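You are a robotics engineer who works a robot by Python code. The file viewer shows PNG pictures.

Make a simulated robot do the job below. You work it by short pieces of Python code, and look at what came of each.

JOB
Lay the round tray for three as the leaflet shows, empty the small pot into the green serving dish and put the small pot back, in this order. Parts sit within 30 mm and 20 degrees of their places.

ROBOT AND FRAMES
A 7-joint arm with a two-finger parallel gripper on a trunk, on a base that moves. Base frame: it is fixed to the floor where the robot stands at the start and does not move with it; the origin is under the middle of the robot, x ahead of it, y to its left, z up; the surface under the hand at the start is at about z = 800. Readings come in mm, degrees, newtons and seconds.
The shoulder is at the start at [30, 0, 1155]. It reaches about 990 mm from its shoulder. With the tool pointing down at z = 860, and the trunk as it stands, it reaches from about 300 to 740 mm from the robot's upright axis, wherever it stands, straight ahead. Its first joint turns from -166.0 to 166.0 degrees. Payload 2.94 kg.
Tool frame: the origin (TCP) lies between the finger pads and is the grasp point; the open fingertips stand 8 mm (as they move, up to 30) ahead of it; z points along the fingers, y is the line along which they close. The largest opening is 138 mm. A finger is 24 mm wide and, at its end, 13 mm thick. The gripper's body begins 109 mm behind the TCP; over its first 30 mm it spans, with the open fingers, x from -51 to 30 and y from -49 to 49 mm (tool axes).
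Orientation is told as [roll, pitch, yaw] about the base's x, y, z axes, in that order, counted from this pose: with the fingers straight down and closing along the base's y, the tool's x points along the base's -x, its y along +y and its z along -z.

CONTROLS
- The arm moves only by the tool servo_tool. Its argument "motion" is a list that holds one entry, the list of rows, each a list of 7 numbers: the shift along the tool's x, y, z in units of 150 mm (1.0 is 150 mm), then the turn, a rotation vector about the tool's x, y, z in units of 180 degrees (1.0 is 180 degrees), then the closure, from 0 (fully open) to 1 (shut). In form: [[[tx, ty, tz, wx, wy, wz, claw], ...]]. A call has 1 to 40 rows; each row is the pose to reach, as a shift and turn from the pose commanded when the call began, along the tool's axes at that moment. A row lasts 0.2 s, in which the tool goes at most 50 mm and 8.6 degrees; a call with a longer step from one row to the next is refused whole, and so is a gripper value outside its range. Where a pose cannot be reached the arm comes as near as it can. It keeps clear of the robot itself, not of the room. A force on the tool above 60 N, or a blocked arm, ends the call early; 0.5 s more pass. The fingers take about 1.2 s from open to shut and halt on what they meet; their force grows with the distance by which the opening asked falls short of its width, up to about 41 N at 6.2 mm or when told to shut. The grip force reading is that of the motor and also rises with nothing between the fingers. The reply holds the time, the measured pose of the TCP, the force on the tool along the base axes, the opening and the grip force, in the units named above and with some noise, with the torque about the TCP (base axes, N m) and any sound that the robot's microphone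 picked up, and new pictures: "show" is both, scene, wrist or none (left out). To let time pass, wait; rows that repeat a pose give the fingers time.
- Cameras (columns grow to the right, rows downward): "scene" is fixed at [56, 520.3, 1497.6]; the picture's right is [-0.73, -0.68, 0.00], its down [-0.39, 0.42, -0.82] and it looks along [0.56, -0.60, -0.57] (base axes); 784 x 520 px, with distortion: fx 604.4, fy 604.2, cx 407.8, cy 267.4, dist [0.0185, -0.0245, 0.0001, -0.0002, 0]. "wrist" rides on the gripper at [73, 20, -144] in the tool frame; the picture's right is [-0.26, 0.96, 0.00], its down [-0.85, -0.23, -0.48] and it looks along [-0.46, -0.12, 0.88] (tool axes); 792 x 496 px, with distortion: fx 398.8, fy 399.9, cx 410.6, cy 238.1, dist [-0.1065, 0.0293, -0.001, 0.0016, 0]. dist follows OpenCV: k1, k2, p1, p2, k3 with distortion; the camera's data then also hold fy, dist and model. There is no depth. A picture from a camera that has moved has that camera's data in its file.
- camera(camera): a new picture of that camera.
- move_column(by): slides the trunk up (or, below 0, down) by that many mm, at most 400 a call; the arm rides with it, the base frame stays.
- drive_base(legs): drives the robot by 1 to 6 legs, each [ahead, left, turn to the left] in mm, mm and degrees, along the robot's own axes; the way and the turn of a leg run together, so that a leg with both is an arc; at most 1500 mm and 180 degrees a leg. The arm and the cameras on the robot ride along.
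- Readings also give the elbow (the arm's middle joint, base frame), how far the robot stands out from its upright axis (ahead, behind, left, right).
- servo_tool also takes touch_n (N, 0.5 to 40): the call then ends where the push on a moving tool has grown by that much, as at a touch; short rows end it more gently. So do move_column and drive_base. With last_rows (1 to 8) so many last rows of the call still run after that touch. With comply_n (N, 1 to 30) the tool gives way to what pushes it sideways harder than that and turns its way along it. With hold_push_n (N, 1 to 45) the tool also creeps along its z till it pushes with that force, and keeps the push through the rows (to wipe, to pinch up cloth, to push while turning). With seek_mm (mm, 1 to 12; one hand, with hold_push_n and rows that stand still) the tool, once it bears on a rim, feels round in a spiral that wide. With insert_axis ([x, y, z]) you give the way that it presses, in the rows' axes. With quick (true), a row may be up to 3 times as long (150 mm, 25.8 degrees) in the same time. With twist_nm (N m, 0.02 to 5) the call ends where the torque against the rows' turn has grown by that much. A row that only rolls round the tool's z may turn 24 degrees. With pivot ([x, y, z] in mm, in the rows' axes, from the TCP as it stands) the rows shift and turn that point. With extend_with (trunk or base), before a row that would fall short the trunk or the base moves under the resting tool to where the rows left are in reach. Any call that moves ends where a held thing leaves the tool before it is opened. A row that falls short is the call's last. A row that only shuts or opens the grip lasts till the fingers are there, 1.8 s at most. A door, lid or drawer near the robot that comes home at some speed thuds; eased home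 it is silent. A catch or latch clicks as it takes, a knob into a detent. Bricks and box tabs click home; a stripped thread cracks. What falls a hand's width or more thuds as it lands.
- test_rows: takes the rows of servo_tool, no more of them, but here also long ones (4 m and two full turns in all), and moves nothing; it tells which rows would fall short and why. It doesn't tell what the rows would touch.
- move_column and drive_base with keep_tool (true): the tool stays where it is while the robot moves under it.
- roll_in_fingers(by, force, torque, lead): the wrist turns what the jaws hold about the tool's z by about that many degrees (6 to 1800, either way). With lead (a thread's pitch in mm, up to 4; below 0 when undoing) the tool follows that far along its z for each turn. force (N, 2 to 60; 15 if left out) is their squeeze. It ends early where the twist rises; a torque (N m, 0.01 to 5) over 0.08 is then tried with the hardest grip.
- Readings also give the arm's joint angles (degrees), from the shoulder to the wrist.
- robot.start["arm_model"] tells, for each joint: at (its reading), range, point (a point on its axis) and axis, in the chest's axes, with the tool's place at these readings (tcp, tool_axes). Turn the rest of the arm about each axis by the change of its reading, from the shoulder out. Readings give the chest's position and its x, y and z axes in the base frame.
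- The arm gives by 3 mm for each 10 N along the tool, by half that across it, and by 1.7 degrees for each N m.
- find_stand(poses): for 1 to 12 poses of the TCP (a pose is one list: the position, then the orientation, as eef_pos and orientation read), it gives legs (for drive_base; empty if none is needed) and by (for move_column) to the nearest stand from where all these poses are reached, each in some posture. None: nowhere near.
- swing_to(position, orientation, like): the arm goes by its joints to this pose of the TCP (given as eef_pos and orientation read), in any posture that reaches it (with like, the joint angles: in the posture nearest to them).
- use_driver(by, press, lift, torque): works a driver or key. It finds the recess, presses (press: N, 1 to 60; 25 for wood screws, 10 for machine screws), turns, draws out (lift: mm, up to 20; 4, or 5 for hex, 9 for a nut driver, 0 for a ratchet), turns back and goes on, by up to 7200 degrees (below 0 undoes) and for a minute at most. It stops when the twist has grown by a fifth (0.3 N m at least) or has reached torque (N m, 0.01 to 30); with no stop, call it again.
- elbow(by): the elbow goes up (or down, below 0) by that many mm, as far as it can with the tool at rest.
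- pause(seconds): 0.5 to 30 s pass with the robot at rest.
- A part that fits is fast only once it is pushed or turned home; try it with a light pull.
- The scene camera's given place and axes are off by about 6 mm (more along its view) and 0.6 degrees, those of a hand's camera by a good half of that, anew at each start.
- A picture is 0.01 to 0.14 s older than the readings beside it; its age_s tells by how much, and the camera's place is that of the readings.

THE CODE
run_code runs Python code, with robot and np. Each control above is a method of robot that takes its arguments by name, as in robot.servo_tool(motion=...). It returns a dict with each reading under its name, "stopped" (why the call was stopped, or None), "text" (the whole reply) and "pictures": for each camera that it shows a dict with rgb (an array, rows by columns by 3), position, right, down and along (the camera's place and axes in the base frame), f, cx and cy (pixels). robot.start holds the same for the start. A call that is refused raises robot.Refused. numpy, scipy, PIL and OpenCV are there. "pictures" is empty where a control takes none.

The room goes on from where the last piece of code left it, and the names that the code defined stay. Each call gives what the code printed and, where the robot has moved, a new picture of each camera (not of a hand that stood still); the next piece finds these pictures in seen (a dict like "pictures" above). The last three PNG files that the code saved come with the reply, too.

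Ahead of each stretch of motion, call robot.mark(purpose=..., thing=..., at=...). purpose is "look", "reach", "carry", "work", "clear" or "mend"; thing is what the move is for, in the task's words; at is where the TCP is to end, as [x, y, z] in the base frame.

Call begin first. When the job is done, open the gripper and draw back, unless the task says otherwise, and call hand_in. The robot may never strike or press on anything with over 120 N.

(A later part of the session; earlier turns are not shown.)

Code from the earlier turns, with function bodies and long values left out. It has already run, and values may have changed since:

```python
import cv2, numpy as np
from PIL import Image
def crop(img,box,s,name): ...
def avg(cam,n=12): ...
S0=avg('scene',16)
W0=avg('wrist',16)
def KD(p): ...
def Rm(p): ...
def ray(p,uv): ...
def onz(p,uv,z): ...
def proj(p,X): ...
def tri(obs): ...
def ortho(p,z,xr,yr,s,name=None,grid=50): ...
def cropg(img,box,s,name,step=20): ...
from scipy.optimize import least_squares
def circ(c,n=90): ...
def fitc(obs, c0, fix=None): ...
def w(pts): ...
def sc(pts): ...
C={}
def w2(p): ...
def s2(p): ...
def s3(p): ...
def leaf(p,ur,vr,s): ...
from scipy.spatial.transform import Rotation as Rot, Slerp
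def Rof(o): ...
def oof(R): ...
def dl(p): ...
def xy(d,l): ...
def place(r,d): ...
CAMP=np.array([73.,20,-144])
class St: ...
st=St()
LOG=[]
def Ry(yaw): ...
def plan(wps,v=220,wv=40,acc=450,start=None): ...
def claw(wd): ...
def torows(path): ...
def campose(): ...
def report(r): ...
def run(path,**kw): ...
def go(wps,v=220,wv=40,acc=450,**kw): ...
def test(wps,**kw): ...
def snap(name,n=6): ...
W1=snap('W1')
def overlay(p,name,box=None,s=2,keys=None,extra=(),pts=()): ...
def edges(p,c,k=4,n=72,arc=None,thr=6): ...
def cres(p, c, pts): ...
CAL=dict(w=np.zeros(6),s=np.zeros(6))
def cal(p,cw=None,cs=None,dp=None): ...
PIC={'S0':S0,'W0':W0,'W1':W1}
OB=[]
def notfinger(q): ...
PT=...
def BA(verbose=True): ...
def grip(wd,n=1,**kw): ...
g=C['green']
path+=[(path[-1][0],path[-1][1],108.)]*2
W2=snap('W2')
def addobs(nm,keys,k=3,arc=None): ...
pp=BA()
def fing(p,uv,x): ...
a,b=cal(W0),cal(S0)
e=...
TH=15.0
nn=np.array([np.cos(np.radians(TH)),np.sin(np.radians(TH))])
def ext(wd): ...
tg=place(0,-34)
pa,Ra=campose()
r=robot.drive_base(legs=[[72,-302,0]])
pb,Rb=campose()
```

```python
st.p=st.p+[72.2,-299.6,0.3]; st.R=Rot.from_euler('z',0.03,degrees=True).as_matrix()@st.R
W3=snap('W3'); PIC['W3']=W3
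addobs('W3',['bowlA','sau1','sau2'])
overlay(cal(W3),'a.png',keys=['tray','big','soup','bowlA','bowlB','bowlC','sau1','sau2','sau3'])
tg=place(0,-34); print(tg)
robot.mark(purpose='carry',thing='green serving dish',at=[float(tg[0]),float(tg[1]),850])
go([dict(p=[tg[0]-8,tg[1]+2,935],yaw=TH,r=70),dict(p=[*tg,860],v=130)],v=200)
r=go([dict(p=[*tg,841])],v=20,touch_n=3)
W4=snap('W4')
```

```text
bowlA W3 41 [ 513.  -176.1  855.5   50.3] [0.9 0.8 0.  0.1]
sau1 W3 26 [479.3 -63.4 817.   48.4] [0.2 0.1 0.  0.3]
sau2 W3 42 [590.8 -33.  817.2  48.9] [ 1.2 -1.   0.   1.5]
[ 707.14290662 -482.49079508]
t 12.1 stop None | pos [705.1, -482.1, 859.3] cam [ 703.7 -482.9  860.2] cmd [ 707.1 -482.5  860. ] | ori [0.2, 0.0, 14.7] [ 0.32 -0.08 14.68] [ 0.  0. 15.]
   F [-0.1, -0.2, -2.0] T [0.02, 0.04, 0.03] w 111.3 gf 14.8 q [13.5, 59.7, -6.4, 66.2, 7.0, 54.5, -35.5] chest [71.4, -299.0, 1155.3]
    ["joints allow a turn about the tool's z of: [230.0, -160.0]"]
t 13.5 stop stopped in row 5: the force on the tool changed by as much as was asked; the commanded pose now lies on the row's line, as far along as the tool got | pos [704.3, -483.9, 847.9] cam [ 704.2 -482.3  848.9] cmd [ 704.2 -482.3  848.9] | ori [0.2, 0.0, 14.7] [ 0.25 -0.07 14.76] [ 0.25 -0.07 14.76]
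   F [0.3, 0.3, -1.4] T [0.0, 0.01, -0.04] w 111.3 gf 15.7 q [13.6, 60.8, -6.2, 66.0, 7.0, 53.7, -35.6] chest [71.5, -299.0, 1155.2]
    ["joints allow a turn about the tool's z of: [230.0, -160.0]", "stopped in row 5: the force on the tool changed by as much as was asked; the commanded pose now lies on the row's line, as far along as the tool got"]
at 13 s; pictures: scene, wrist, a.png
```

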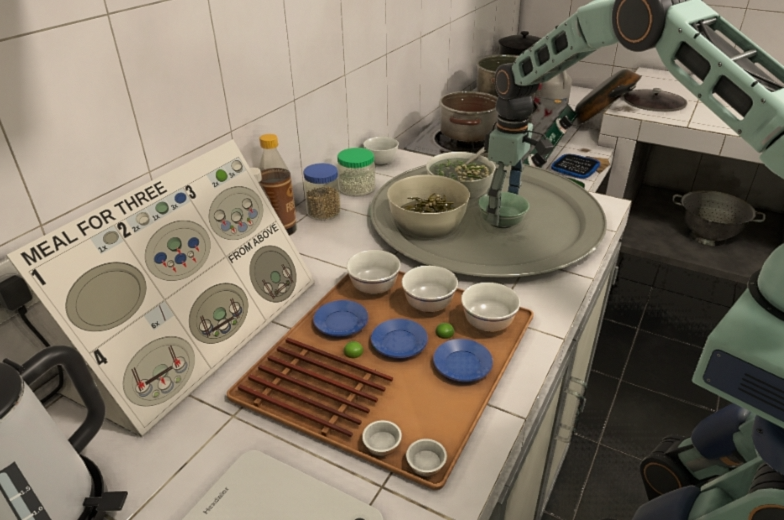

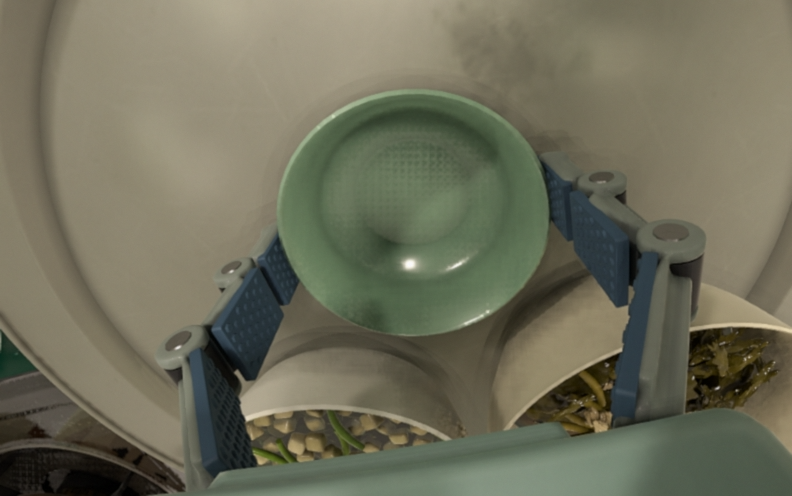

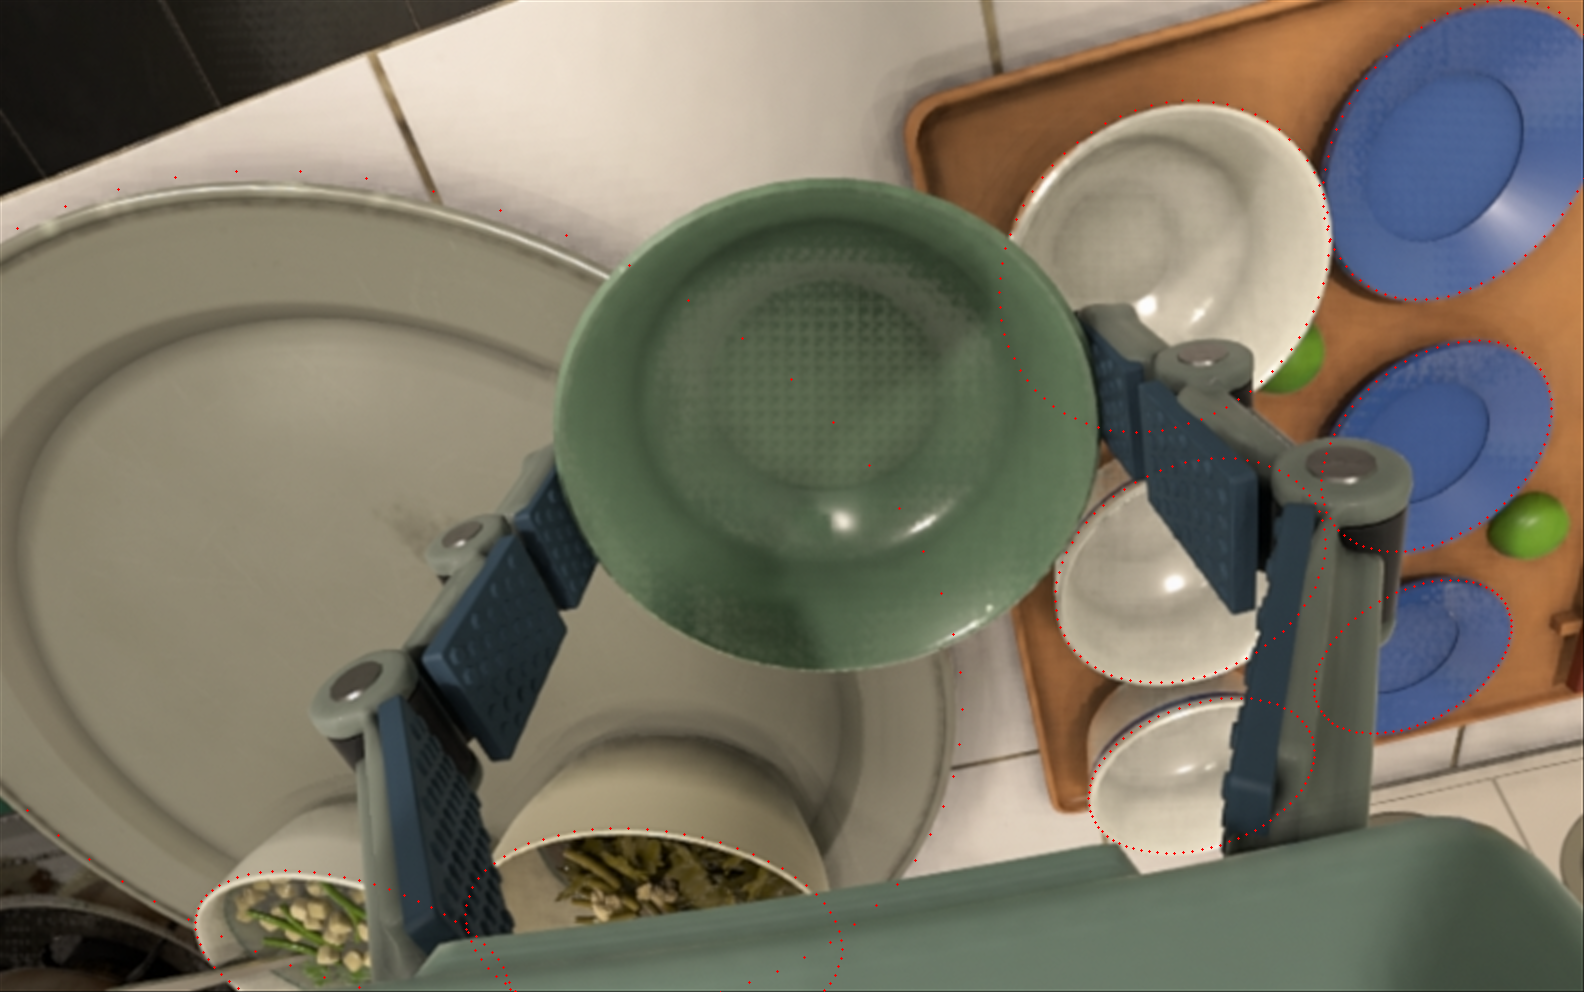

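```python
a,b,c3=cal(W0),cal(S0),cal(W3)
tr,e=fitc([(a,w2([(235,460),(265,305),(340,210),(500,115),(760,82),(1000,115),(1200,200),(1350,330),(1440,480),(1452,580),(1420,730),(560,875),(400,765)])),
   (b,s2([(102,410),(130,310),(250,218),(370,175),(760,152),(900,175),(1050,230),(1200,320),(1277,450),(1240,575),(1100,665),(800,728),(500,700),(300,630),(160,525)])),
   (c3,np.array([(0,262),(100,208),(270,183),(440,204),(600,270),(955,700),(937,810),(890,885),(190,920)])/2)],(740,-470,820,258)); print(tr,e)
C['tray']=tr
fl,e=fitc([(c3,np.array([(300,318),(150,355),(50,455),(17,550),(450,337),(550,377),(843,700)])/2),(b,s2([(800,236),(1000,292),(1110,370),(1148,460),(1115,560)])),(cal(W4),[(52,100),(60,20),(62,200),(100,300),(760,270)])],(740,-475,801,205),fix=[2]); print('floor',fl,e)
C['floor']=fl
overlay(cal(W4),'a.png',keys=['tray','floor','big','soup'])
overlay(c3,'b.png',keys=['tray','floor','big','soup'])
print('lime2',tri([(cal(W0),w([937,979])),(cal(S0),sc([575,478])),(cal(W1),np.array([797,692])/2),(cal(W2),np.array([801,847])/2),(c3,np.array([1529,525])/2)]))
print('lime1',tri([(cal(W0),w([522,879])),(cal(S0),sc([939,402]))]))
Image.fromarray(np.hstack([cropg(W2['rgb'],(370,395,430,455),10,None,10),cropg(W3['rgb'],(732,232,792,292),10,None,10)])).save('c.png')
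```

```text
[ 745.57829296 -477.16533488  819.12478474  260.15910207] 1.404640907050982
floor [ 746.16247349 -475.81359538  801.          207.10597152] 2.5902200512787235
lime2 (array([629.53716225,  35.53365796, 808.72268142]), [array([0.1, 0.5]), array([0.2, 0.1]), array([1.3, 0.6]), array([-1.3, -0.7]), array([-0.1, -0.6])])
lime1 (array([ 550.32075222, -103.75446816,  809.01321662]), [array([0.1, 0.3]), array([0.2, 0.2])])
at 13 s; pictures: a.png, b.png, c.png
```

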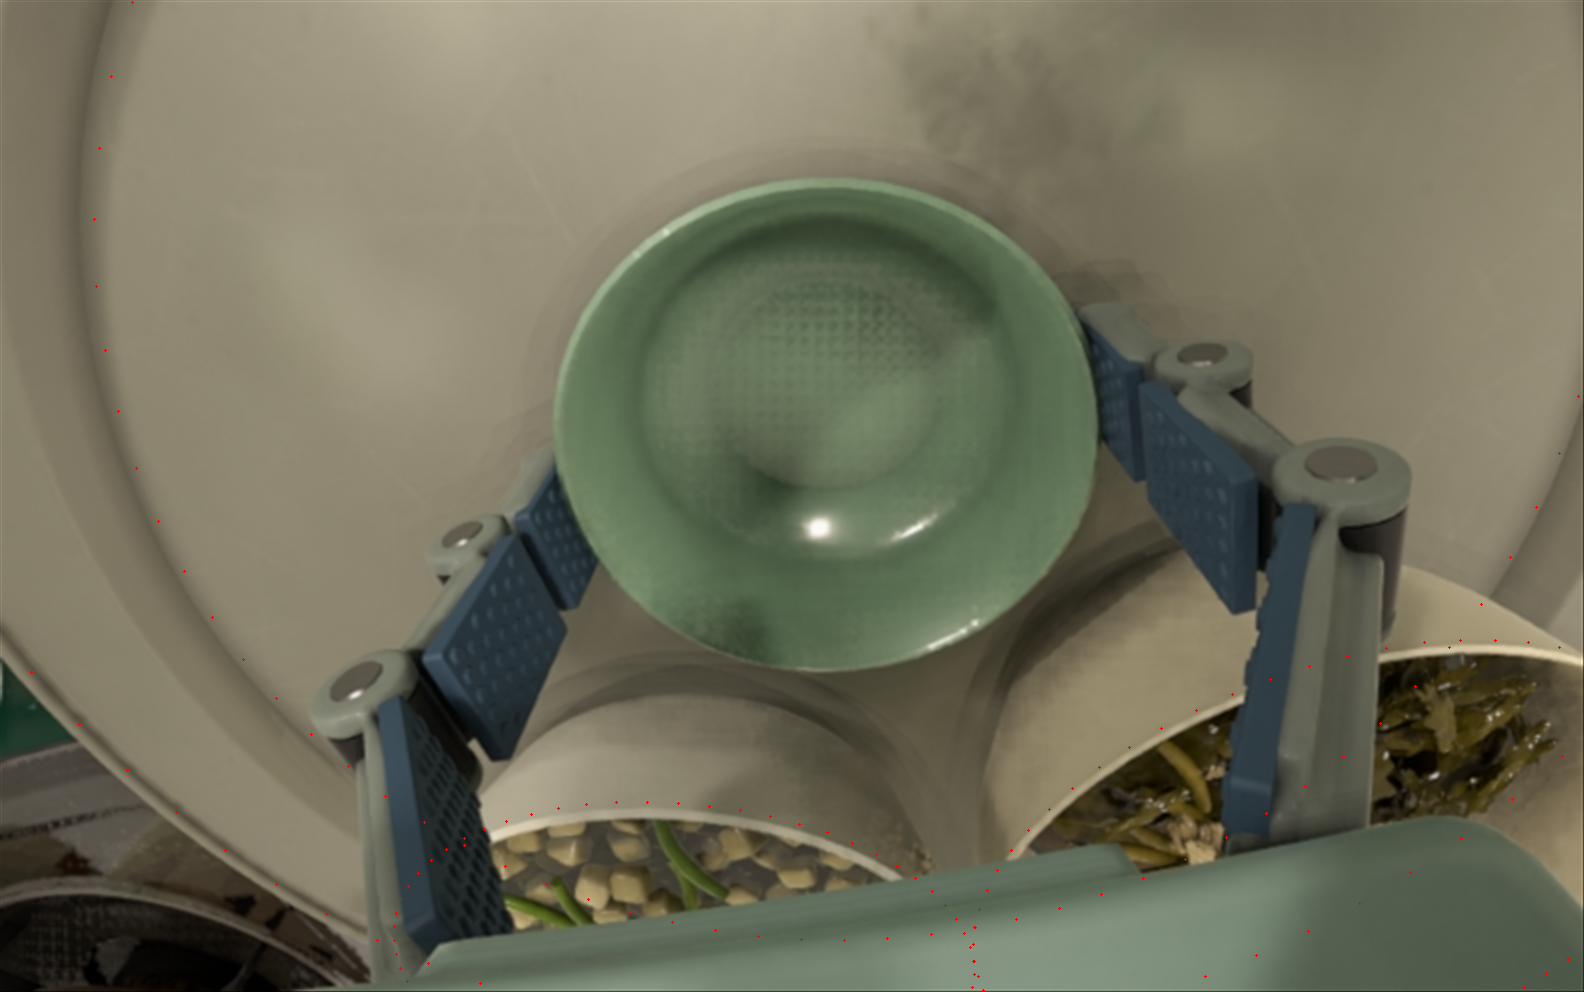

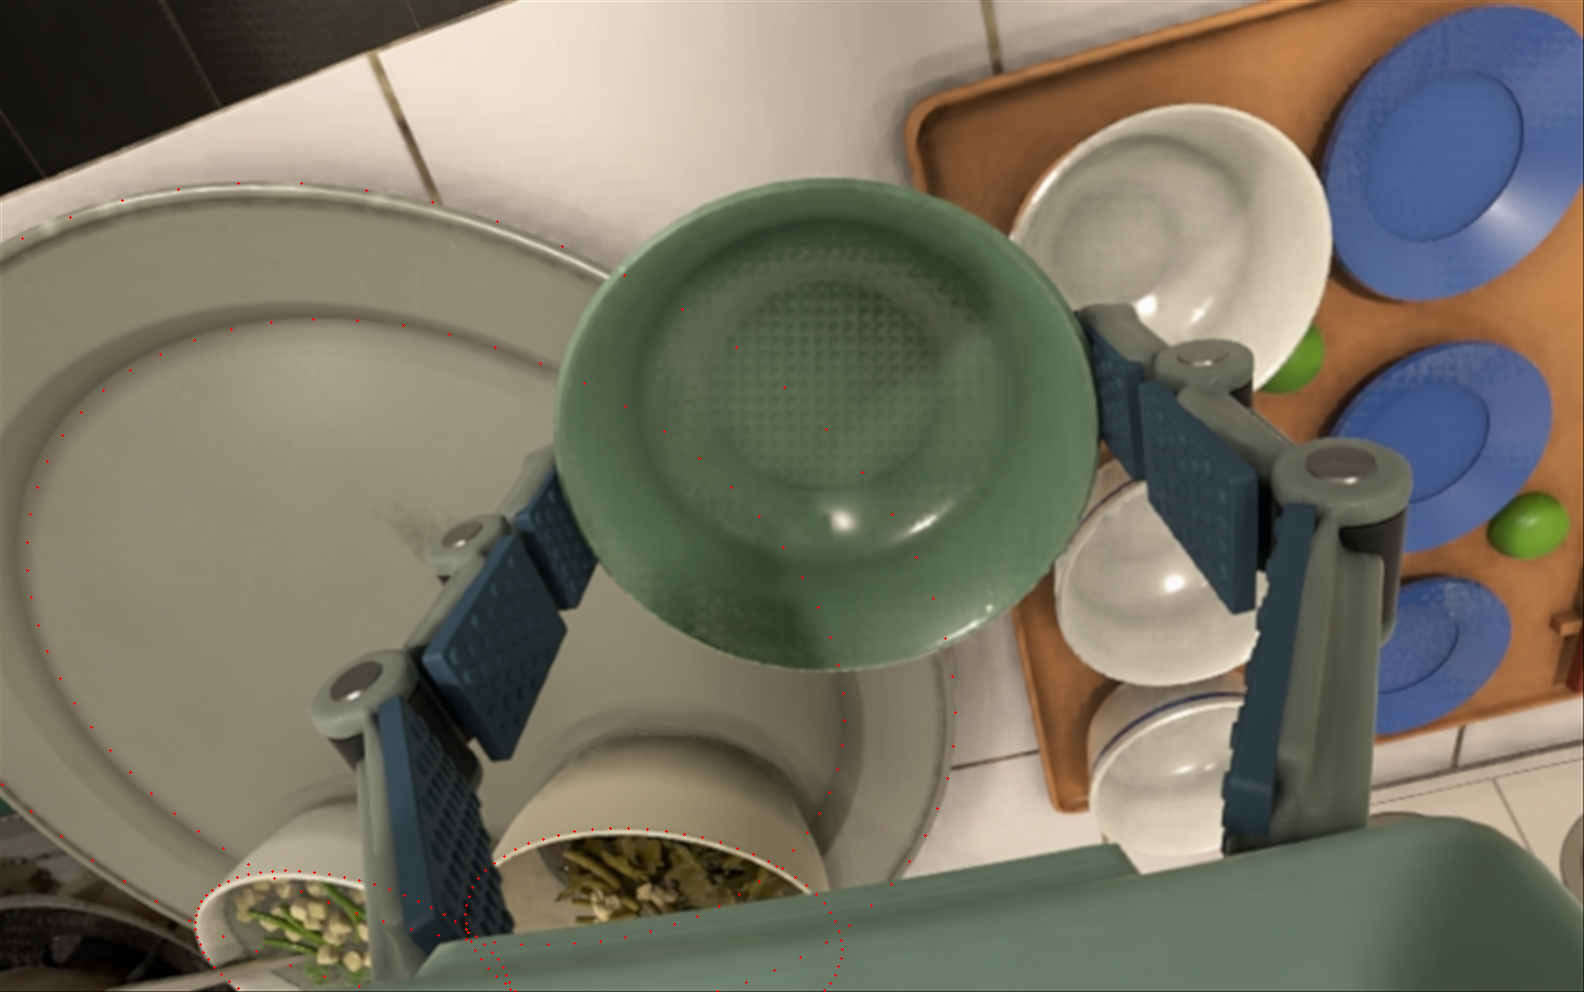

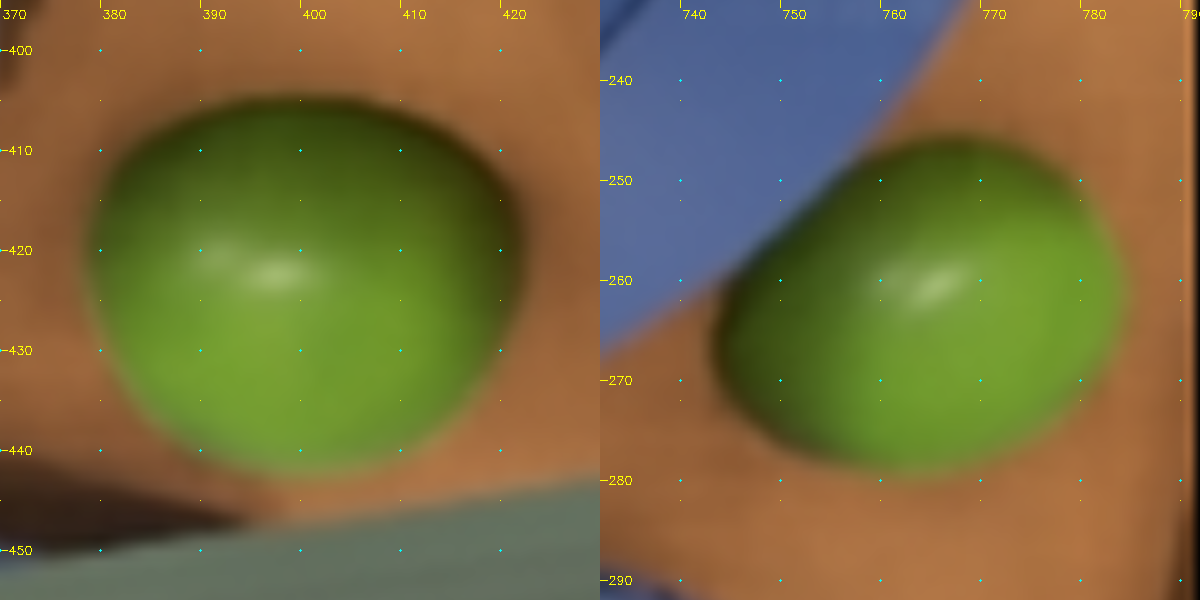

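```python
TC=np.array([745.5,-477.])
C['green']=np.array([704.8,-482.3,846.6,56.1])
C['lime1']=np.array([550.3,-103.8,822,16.5]); C['lime2']=np.array([629.5,35.5,822,16.5])
for k in('sau1','sau2','sau3'): C[k][3]=47.7
def fingerpts(wd):
    # outline points of both fingers in the tool frame: (x,y,height above the tips)
    out=[]
    for h,t,hw in((0,13,12),(15,14,12),(33,19,15),(41,20,15),(50,19,15),(72,21,17),(82,22,17)):
        for x in np.linspace(-hw,hw,7):
            for y in(0,t/2,t):
                for s in(-1,1): out.append((x,s*(wd/2+y),h))
    return np.array(out)
def clear(c,ztip,yaw,wd,obst):
    F=fingerpts(wd); a=np.radians(yaw); P=np.c_[c[0]+F[:,0]*np.cos(a)-F[:,1]*np.sin(a),c[1]+F[:,0]*np.sin(a)+F[:,1]*np.cos(a),ztip+F[:,2]]
    best=(99,None)
    for k,o in obst.items():
        m=P[:,2]<o[2]+8
        if m.any():
            d=(np.linalg.norm(P[m,:2]-o[:2],axis=1)-o[3]).min()
            if d<best[0]: best=(round(float(d)),k)
    return best
def O(*ks): return {k:C[k] for k in ks}
sticks={f's{d}':np.array([*xy(d,-108),820,4]) for d in range(520,730,10)}
yaws=range(-75,106,10)
for k,ob in(('sau1',O('sau2','bowlA','bowlB','lime1')),('sau2',{**O('sau3','bowlA','bowlB','bowlC','lime1','lime2'),**sticks}),('sau3',{**O('bowlB','bowlC','lime2'),**sticks})):
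    print(k,[(y,*clear(C[k],807,y,107,ob)) for y in yaws])
rim={f'r{a}':np.array([*(TC+212*np.array([np.cos(np.radians(a)),np.sin(np.radians(a))])),812,2]) for a in range(0,360,2)}
T={'L':place(-137,-70),'M':place(0,-155),'R':place(137,-70),'cL':place(-85,-150),'cR':place(85,-150)}
for k in 'LMR':
    print(k,T[k].round(1),[(y,*clear(T[k],804,y,104,{**O('green','big','soup'),**rim})) for y in yaws])
ortho(cal(S0),810,(300,850),(-300,260),2,'a.png')
```

```text
sau1 [(-75, 0, 'sau2'), (-65, -1, 'sau2'), (-55, 1, 'sau2'), (-45, 7, 'sau2'), (-35, 17, 'sau2'), (-25, 15, 'bowlA'), (-15, 4, 'bowlA'), (-5, -4, 'bowlA'), (5, -7, 'bowlA'), (15, -5, 'bowlA'), (25, -7, 'bowlA'), (35, -5, 'bowlA'), (45, -1, 'lime1'), (55, -3, 'lime1'), (65, -2, 'lime1'), (75, -2, 'lime1'), (85, 2, 'sau2'), (95, -1, 'sau2'), (105, 0, 'sau2')]
sau2 [(-75, 0, 'sau3'), (-65, -1, 'sau3'), (-55, 1, 'sau3'), (-45, -5, 'lime2'), (-35, -6, 'lime2'), (-25, -6, 'lime2'), (-15, -4, 'lime2'), (-5, -5, 'bowlB'), (5, -8, 'bowlB'), (15, -7, 'bowlB'), (25, -8, 'bowlB'), (35, -6, 'bowlB'), (45, 1, 'bowlB'), (55, 11, 'bowlB'), (65, 19, 'sau3'), (75, 9, 'sau3'), (85, 2, 'sau3'), (95, -1, 'sau3'), (105, 0, 'sau3')]
sau3 [(-75, 24, 'lime2'), (-65, 34, 'lime2'), (-55, 38, 's720'), (-45, 26, 's720'), (-35, 16, 's720'), (-25, 10, 's710'), (-15, 2, 'bowlC'), (-5, -5, 'bowlC'), (5, -8, 'bowlC'), (15, -6, 'bowlC'), (25, -8, 'bowlC'), (35, -6, 'bowlC'), (45, -1, 'lime2'), (55, -6, 'lime2'), (65, -5, 'lime2'), (75, -6, 'lime2'), (85, 2, 'lime2'), (95, 13, 'lime2'), (105, 24, 'lime2')]
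L [ 642.4 -362.8] [(-75, 8, 'r148'), (-65, 12, 'big'), (-55, 19, 'big'), (-45, 28, 'big'), (-35, 20, 'r114'), (-25, 11, 'r116'), (-15, 4, 'r118'), (-5, 1, 'r122'), (5, -2, 'r122'), (15, -2, 'r122'), (25, 0, 'r130'), (35, -2, 'r128'), (45, -2, 'r134'), (55, -1, 'r136'), (65, -2, 'r142'), (75, -1, 'r142'), (85, -1, 'r142'), (95, 3, 'r144'), (105, 8, 'r148')]
M [ 595.8 -517.1] [(-75, -14, 'green'), (-65, -15, 'green'), (-55, -14, 'green'), (-45, -8, 'green'), (-35, -1, 'r206'), (-25, 1, 'r206'), (-15, 5, 'r210'), (-5, 12, 'r212'), (5, 21, 'r214'), (15, 30, 'r174'), (25, 21, 'r176'), (35, 12, 'r178'), (45, 5, 'r180'), (55, 1, 'r184'), (65, -1, 'r184'), (75, -3, 'green'), (85, -12, 'green'), (95, -15, 'green'), (105, -14, 'green')]
R [ 713.3 -627.4] [(-75, 8, 'r242'), (-65, 3, 'r246'), (-55, -1, 'r248'), (-45, -1, 'r252'), (-35, -2, 'r248'), (-25, -1, 'r254'), (-15, -2, 'r254'), (-5, -2, 'r260'), (5, 0, 'r262'), (15, -2, 'r268'), (25, -2, 'r268'), (35, 1, 'r268'), (45, 4, 'r272'), (55, 11, 'r274'), (65, 20, 'r278'), (75, 29, 'r280'), (85, 25, 'r238'), (95, 16, 'r240'), (105, 8, 'r242')]
at 13 s; pictures: a.png
```

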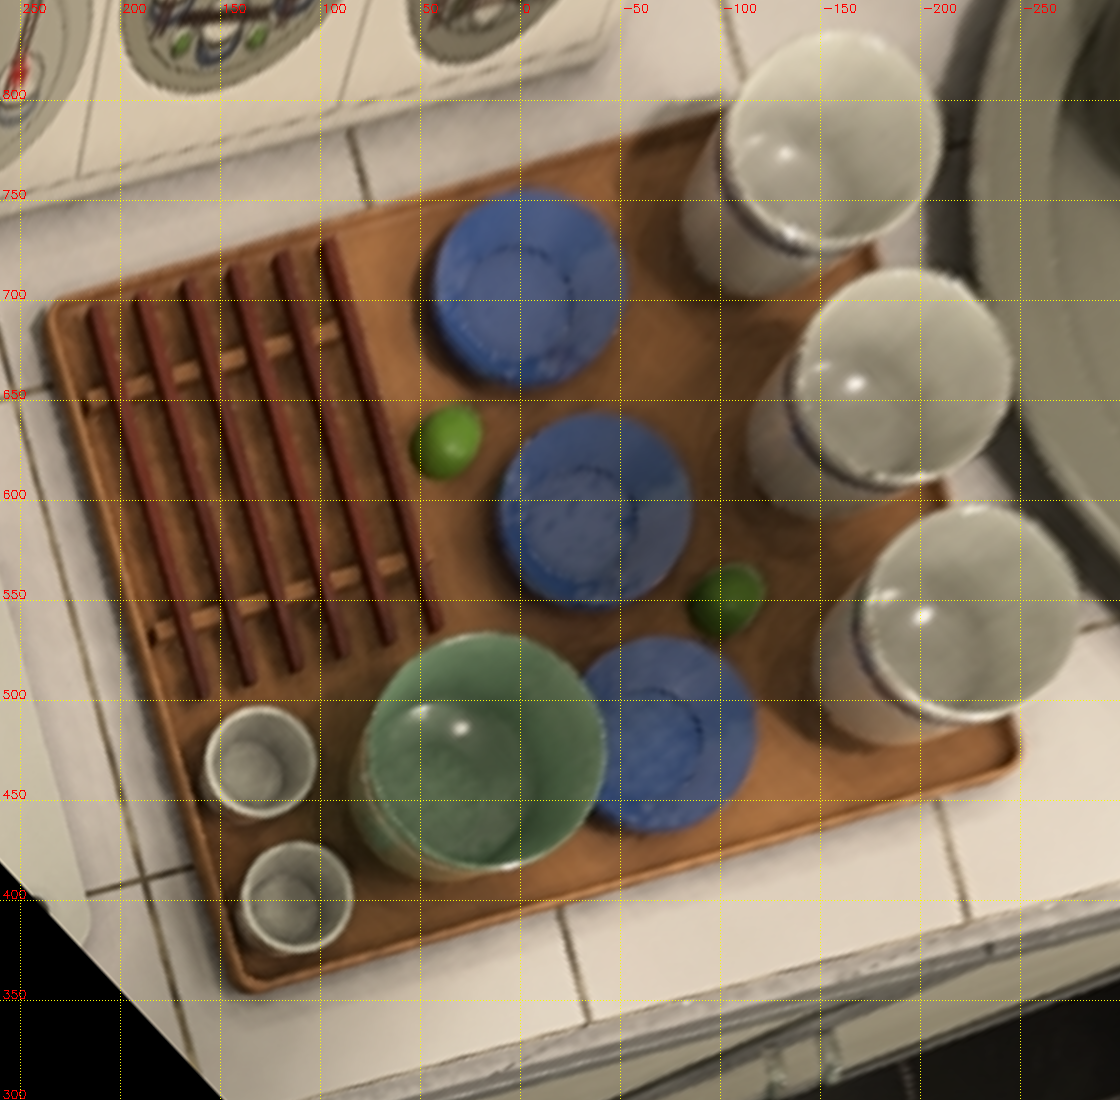

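```python
def meas():
    pm,Rq=campose(); r=st.last; Re=Rof(r['orientation'])
    R=Rot.from_matrix(np.array([Rq,Re])).mean().as_matrix()
    return 0.5*(pm+np.array(r['eef_pos'])-1.15*R[:,2]),R
def sync(kp=0.7,kr=0.35):
    pm,Rq=meas(); st.p=st.p+kp*(pm-st.p)
    st.R=Rot.from_rotvec(kr*Rot.from_matrix(Rq@st.R.T).as_rotvec()).as_matrix()@st.R
def run(path,**kw):
    for i in range(0,len(path),40):
        part=path[i:i+40]
        r=robot.servo_tool(motion=[torows(part)],**kw); st.last=r
        if r['stopped']:
            st.w=part[-1][2]; sync(1,0.3); report(r); return r
        st.p,st.R,st.w=part[-1]
    report(r); sync(); return r
def report(r):
    pm,Rq=meas()
    print('t',r['time_s'],'pos',pm.round(1),'cmd',st.p.round(1),'ori',oof(Rq).round(1),oof(st.R).round(1),'F',r['force'],'T',r['ft_torque'],'w',r['width'],'gf',r['gripper_force'],'q',np.round(r['joint angles']).astype(int).tolist())
    known=('time_s','eef_pos','orientation','force:','ft_torque','width','gripper_force','joint angles','elbow','trunk travel','robot x','stands out','chest','joints allow')
    ex=[l[:200] for l in r['text'].split('\n') if not l.startswith(known)]
    if ex: print('   ',ex)
def snap(name,n=6):
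    p=avg('wrist',n); p['tcp'],p['Rt']=meas(); p['w']=st.last['width']; p['name']=name; LOG.append(p); return p
def mark(purpose,thing,at): robot.mark(purpose=purpose,thing=thing,at=[float(x) for x in at])
def refit(p,key,k=4,arc=None,freeR=False):
    q=cal(p); c=C[key].copy(); e=edges(q,c,k,arc=arc)
    idx=[0,1,3] if freeR else [0,1]
    for it in range(3):
        def f(v):
            cc=c.copy(); cc[idx]=v; return cres(q,cc,e)
        c[idx]=least_squares(f,c[idx],loss='cauchy',f_scale=0.5).x
        e=edges(q,c,2,arc=arc)
    rr=cres(q,c,e); print(key,'refit',c.round(1),'shift',(c-C[key]).round(1),'inl',int((np.abs(rr)<0.8).sum()),'/',len(e))
    return c
def release(wd,zup,thing,v=150):
    mark('clear',thing,[st.p[0],st.p[1],zup])
    path=[(st.p,st.R,wd)]
    return run(path+plan([dict(p=[st.p[0],st.p[1],zup])],v=v,start=(st.p,st.R,wd)))
def leave_to(wd,zup,wps,old,new,at,v=230):
    # open, then rise and fly on in one sweep
    mark('clear',old,st.p); grip(wd)
    mark('reach',new,at)
    return go([dict(p=[st.p[0],st.p[1],zup],r=45,v=170)]+wps,v=v)
s=C['sau1']
leave_to(124,935,[dict(p=[s[0]+15,s[1]-25,935],yaw=-24,w=108,r=60),dict(p=[s[0],s[1],895])],'green serving dish','saucer',[s[0],s[1],830.5])
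W5=snap('W5'); c=refit(W5,'sau1',freeR=True)
overlay(cal(W5),'a.png',keys=['sau1','sau2','sau3','bowlA','bowlB','cup1','cup2'])
```

```text
t 14.2 pos [ 705.1 -481.7  848.7] cmd [ 704.2 -482.3  848.9] ori [ 0.2 -0.  14.7] [ 0.3 -0.1 14.8] F [0.5, 0.1, 0.3] T [0.01, -0.02, 0.0] w 124.5 gf 0.0 q [14, 61, -6, 66, 7, 54, -36]
    ['mean force: [-0.33, -0.35, -0.51]']
t 17.8 pos [478.6 -64.4 895.5] cmd [479.1 -63.5 895. ] ori [ -0.3  -0.  -23.9] [  0.   0. -24.] F [0.1, 0.0, 0.0] T [0.02, 0.02, 0.02] w 108.3 gf 0.2 q [-42, 33, -12, 114, 11, 34, 46]
sau1 refit [480.7 -65.3 817.   47.4] shift [ 1.7 -1.8  0.  -0.3] inl 65 / 72
at 18 s; pictures: scene, wrist, a.png
```

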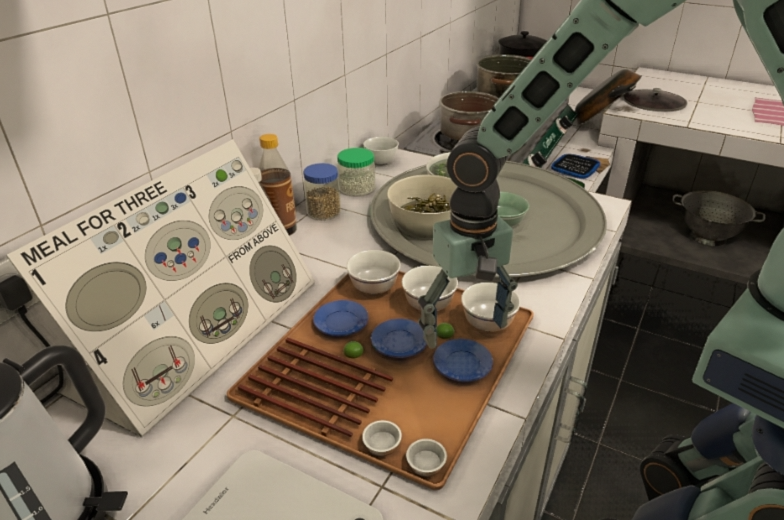

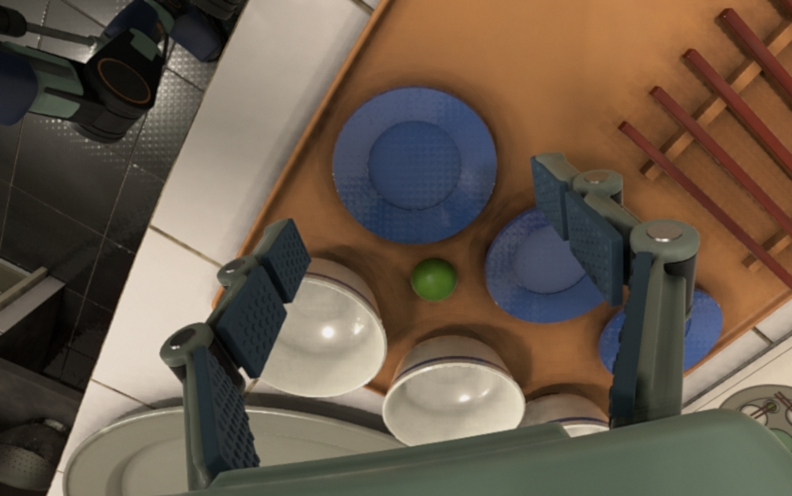

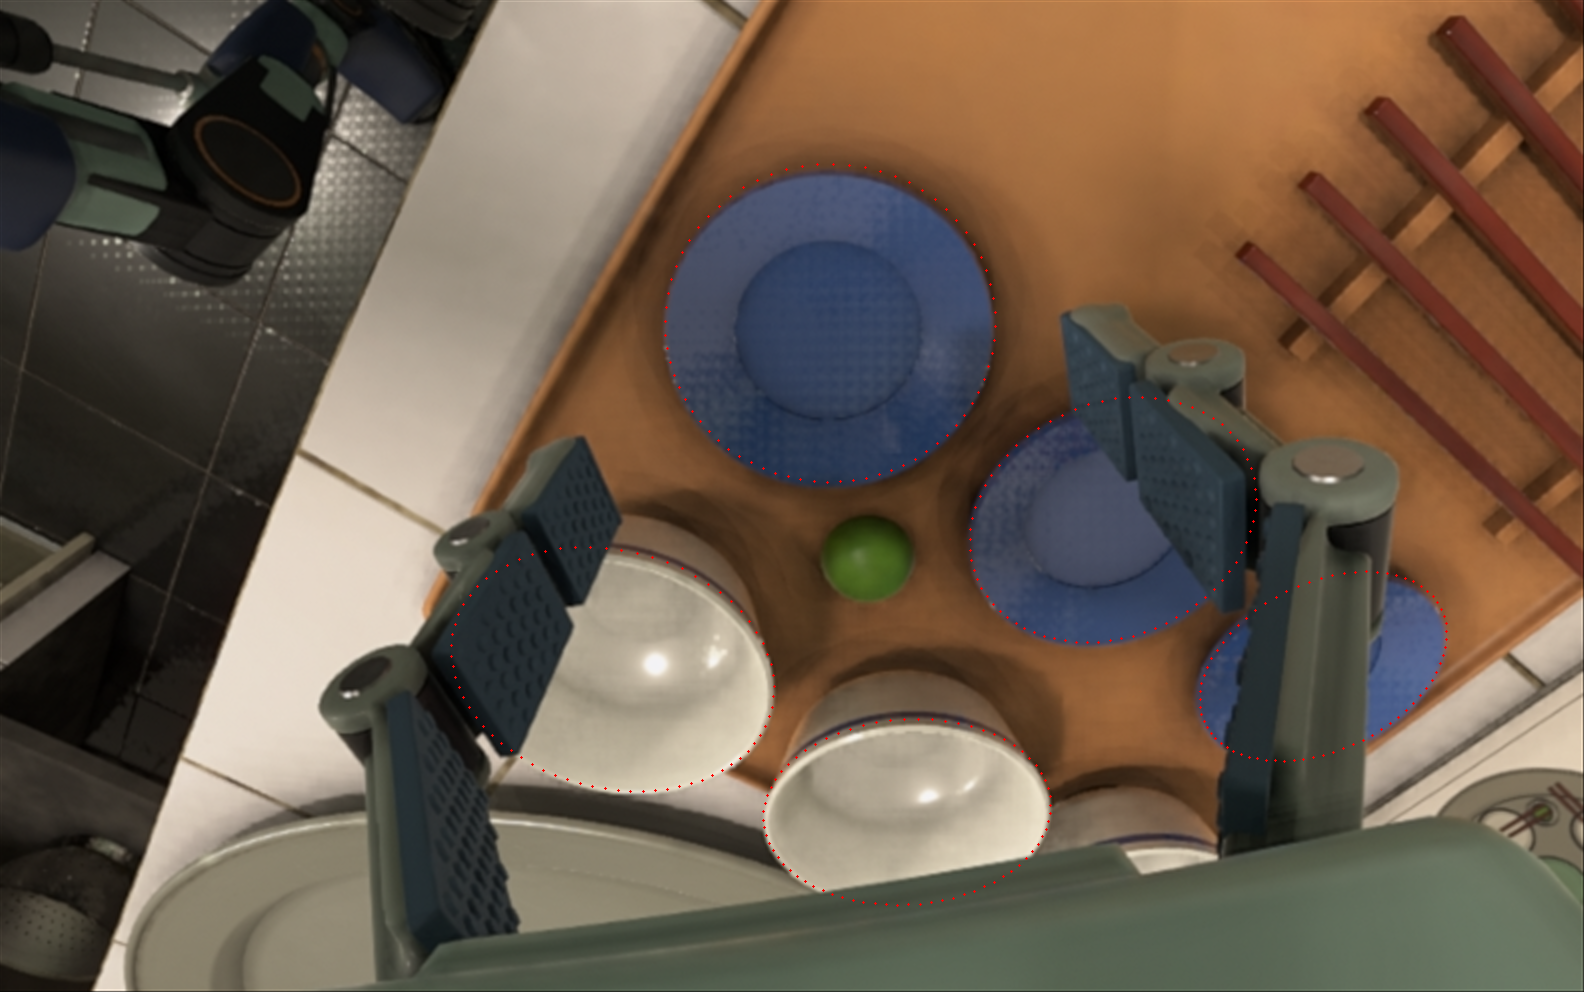

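```python
C['sau1'][:2]=c[:2]
def foot(c,yaw,wd,z):
    a=np.radians(yaw); out=[]
    for s in(-1,1):
        for x in(-12,12):
            for y in(wd/2,wd/2+13): out.append([c[0]+x*np.cos(a)-s*y*np.sin(a),c[1]+x*np.sin(a)+s*y*np.cos(a),z])
    return np.array(out)
overlay(cal(W5),'a.png',(240,20,560,320),4,keys=['sau1'],pts=foot(C['sau1'],-24,106,807))
for nm,p,uv in(('W5',W5,[(300,135),(255,225)]),('W2',W2,[(200,127),(330,68)]),('W1',W1,[(200,112),(400,45)])):
    print(nm,[dl(X).round(1) for X in onz(cal(p),uv,809)])
```

```text
W5 [array([ 381.7, -210. ]), array([ 385.5, -279.4])]
W2 [array([ 387.7, -161.7]), array([380.8, -93. ])]
W1 [array([ 381.9, -203.5]), array([379.7, -61.7])]
at 18 s; pictures: a.png
```

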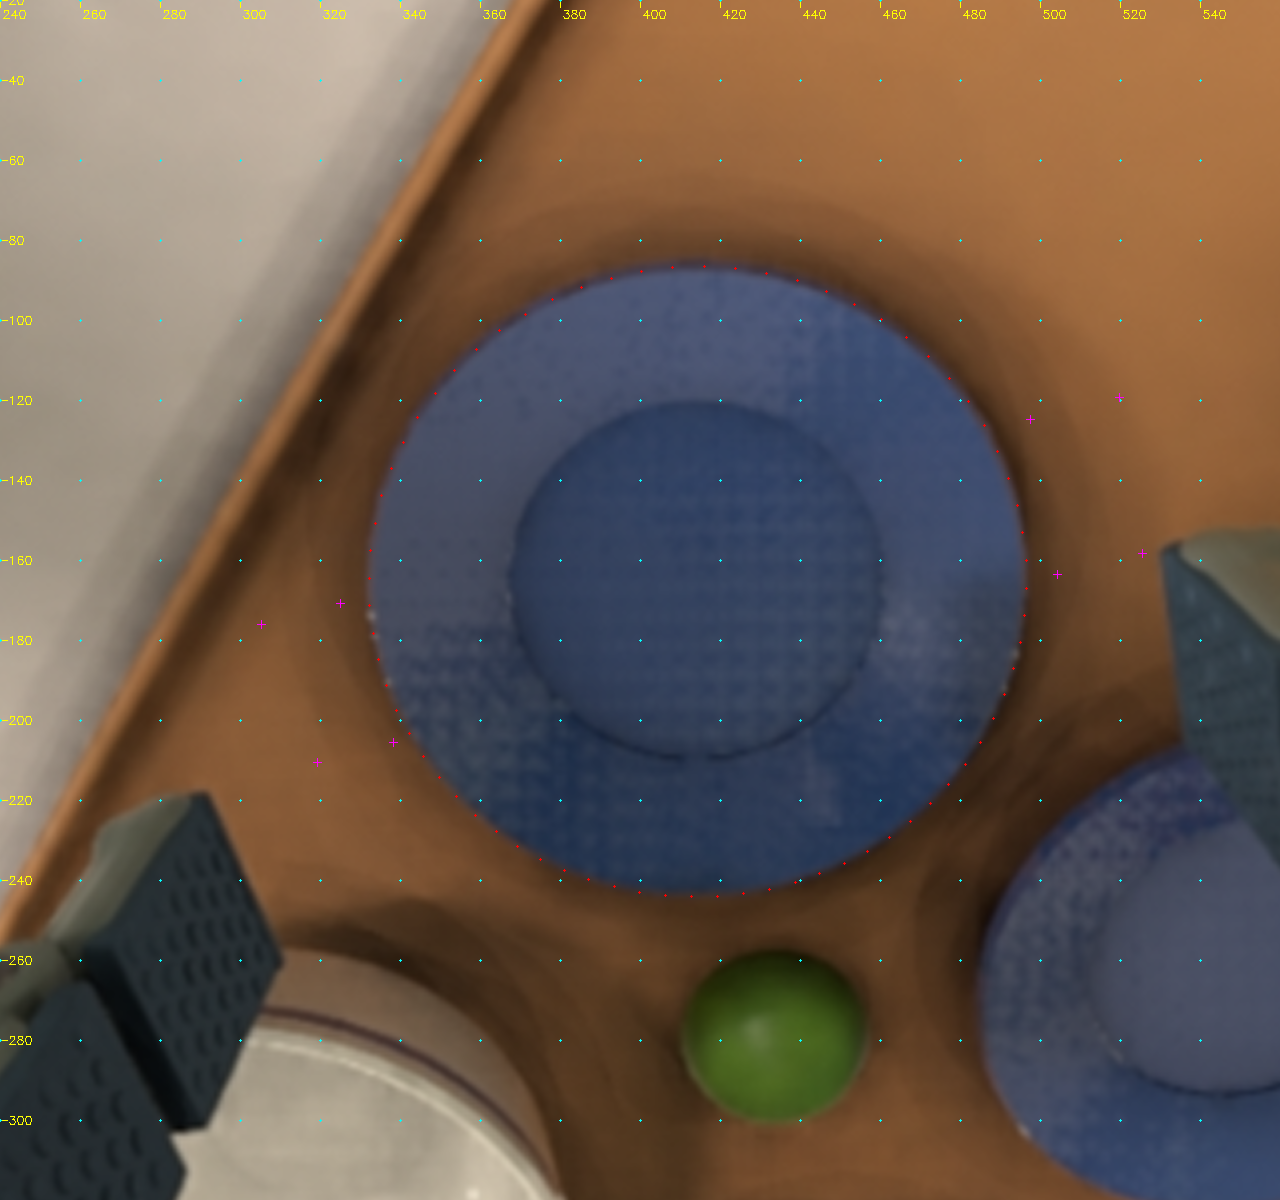

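```python
def pick(p,wopen,wclose,thing,v=130):
    mark('reach',thing,p)
    path=plan([dict(p=[p[0],p[1],p[2]+0.55*(st.p[2]-p[2])],r=15),dict(p=p,w=wopen)],v=v,acc=350)
    path+=[(path[-1][0],path[-1][1],wopen)]+[(path[-1][0],path[-1][1],float(wclose))]*2
    return run(path)
s=C['sau1']
r=pick([s[0],s[1],831.5],106,91.5,'saucer')
W6=snap('W6')
```

```text
t 19.7 pos [480.  -66.2 830.7] cmd [480.7 -65.3 831.5] ori [ -0.2   0.1 -23.9] [ -0.1  -0.  -24. ] F [-0.4, 0.1, -0.2] T [0.0, -0.03, 0.01] w 95.4 gf 16.1 q [-39, 42, -9, 113, 14, 26, 44]
    ['mean force: [0.15, -0.02, 0.48]']
at 20 s; pictures: scene, wrist
```

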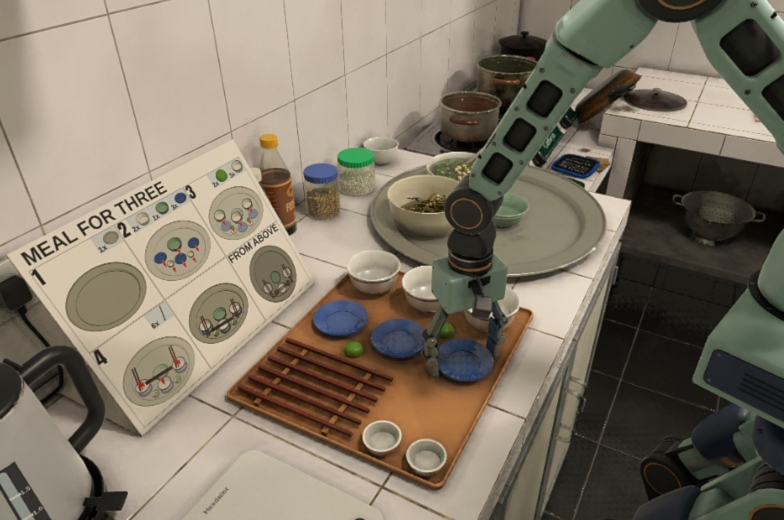

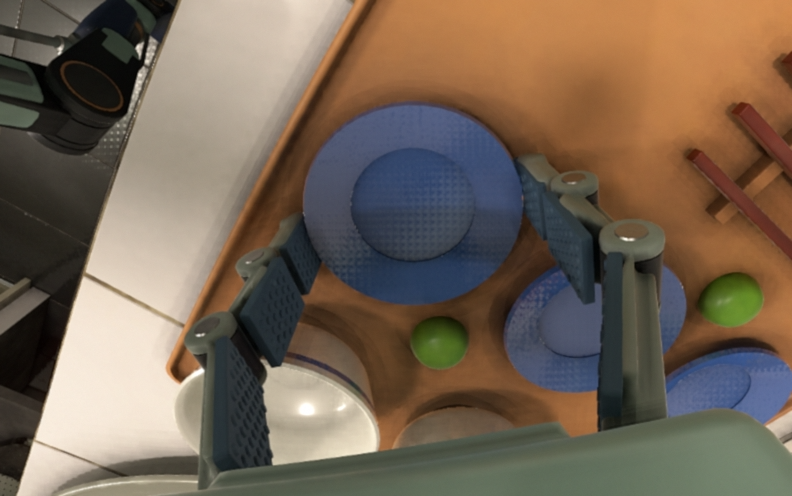

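```python
def carry(tg,z,yaw,zc,thing,via=(),pre=8,v=220,r=45):
    mark('carry',thing,[tg[0],tg[1],z])
    y0=oof(st.R)[2]
    return go([dict(p=[st.p[0],st.p[1],zc],r=r,v=170,yaw=y0)]+list(via)+[dict(p=[tg[0],tg[1],zc],yaw=yaw,r=r),dict(p=[tg[0],tg[1],z+pre],v=140)],v=v,acc=400)
def setdown(tg,z,over=6,tn=2.5):
    return go([dict(p=[tg[0],tg[1],z-over])],v=20,touch_n=tn)
carry(T['L'],828,-40,922,'saucer')
setdown(T['L'],828)
W7=snap('W7')
```

```text
t 23.1 pos [ 644.  -361.8  834.8] cmd [ 642.4 -362.8  836. ] ori [ -0.   -0.2 -39.8] [  0.   0. -40.] F [1.8, 0.3, -0.9] T [0.01, 0.04, -0.01] w 95.4 gf 16.0 q [-4, 52, -15, 91, 18, 40, 20]
t 24.4 pos [ 642.5 -362.3  829. ] cmd [ 642.5 -362.3  829. ] ori [ -0.1  -0.3 -39.8] [ -0.   -0.1 -39.9] F [0.1, 0.5, 0.0] T [-0.03, 0.0, 0.06] w 95.4 gf 16.0 q [-4, 52, -15, 91, 18, 39, 20]
    ["stopped in row 4: the force on the tool changed by as much as was asked; the commanded pose now lies on the row's line, as far along as the tool got"]
at 24 s; pictures: scene, wrist
```

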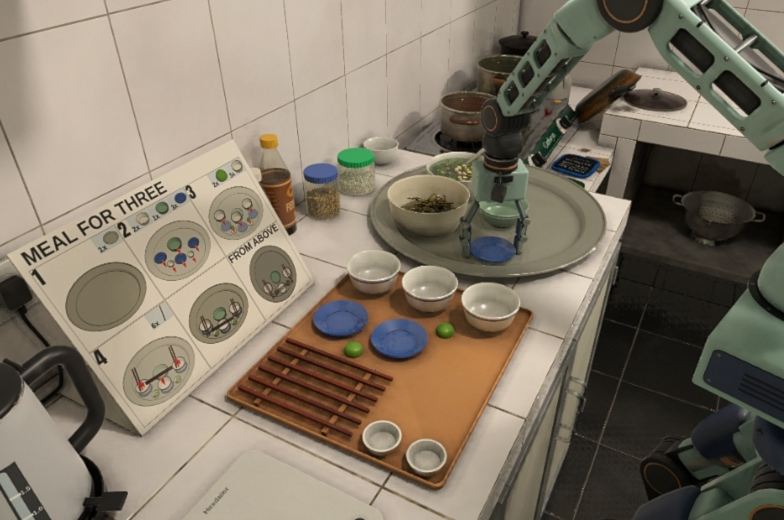

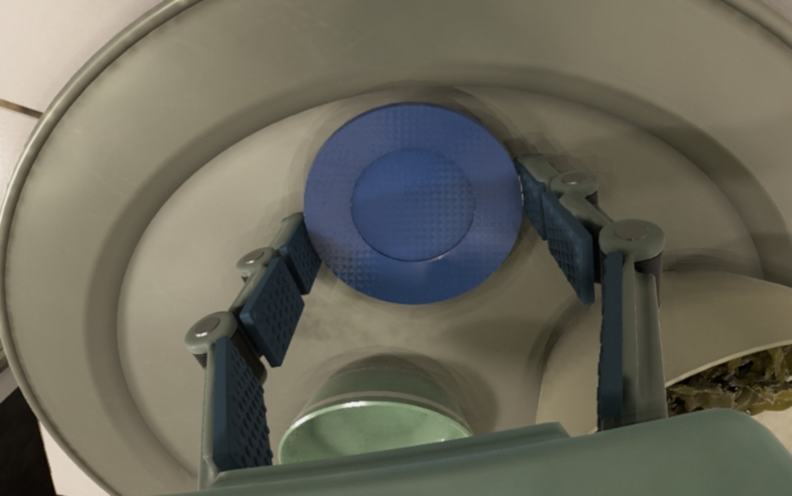

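```python
C['sL']=np.array([642.5,-362.3,815,47.7])
s=C['sau3']
leave_to(107,920,[dict(p=[s[0],s[1]-10,922],yaw=-32,r=45),dict(p=[s[0],s[1],890])],'saucer','saucer',[s[0],s[1],831.5])
W8=snap('W8'); c=refit(W8,'sau3')
overlay(cal(W8),'a.png',keys=['sau2','sau3','bowlA','bowlB','bowlC'],pts=foot(c,-32,106,807))
```

```text
t 25.4 pos [ 642.6 -362.5  828.3] cmd [ 642.5 -362.3  829. ] ori [  0.    0.2 -39.8] [ -0.   -0.1 -39.9] F [0.1, -0.4, -1.0] T [0.0, 0.0, 0.02] w 107.0 gf 0.1 q [-4, 52, -15, 90, 18, 40, 20]
    ['mean force: [0.08, -0.17, 0.26]']
t 28.5 pos [701.3   1.2 891.9] cmd [7.005e+02 3.000e-01 8.900e+02] ori [  0.2  -0.1 -32.3] [  0.   0. -32.] F [0.2, -0.5, 0.0] T [0.03, -0.01, -0.03] w 107.0 gf 0.1 q [-32, 65, -14, 51, 14, 65, 53]
sau3 refit [7.005e+02 1.000e-01 8.171e+02 4.770e+01] shift [ 0.  -0.2  0.   0. ] inl 53 / 72
at 28 s; pictures: scene, wrist, a.png
```

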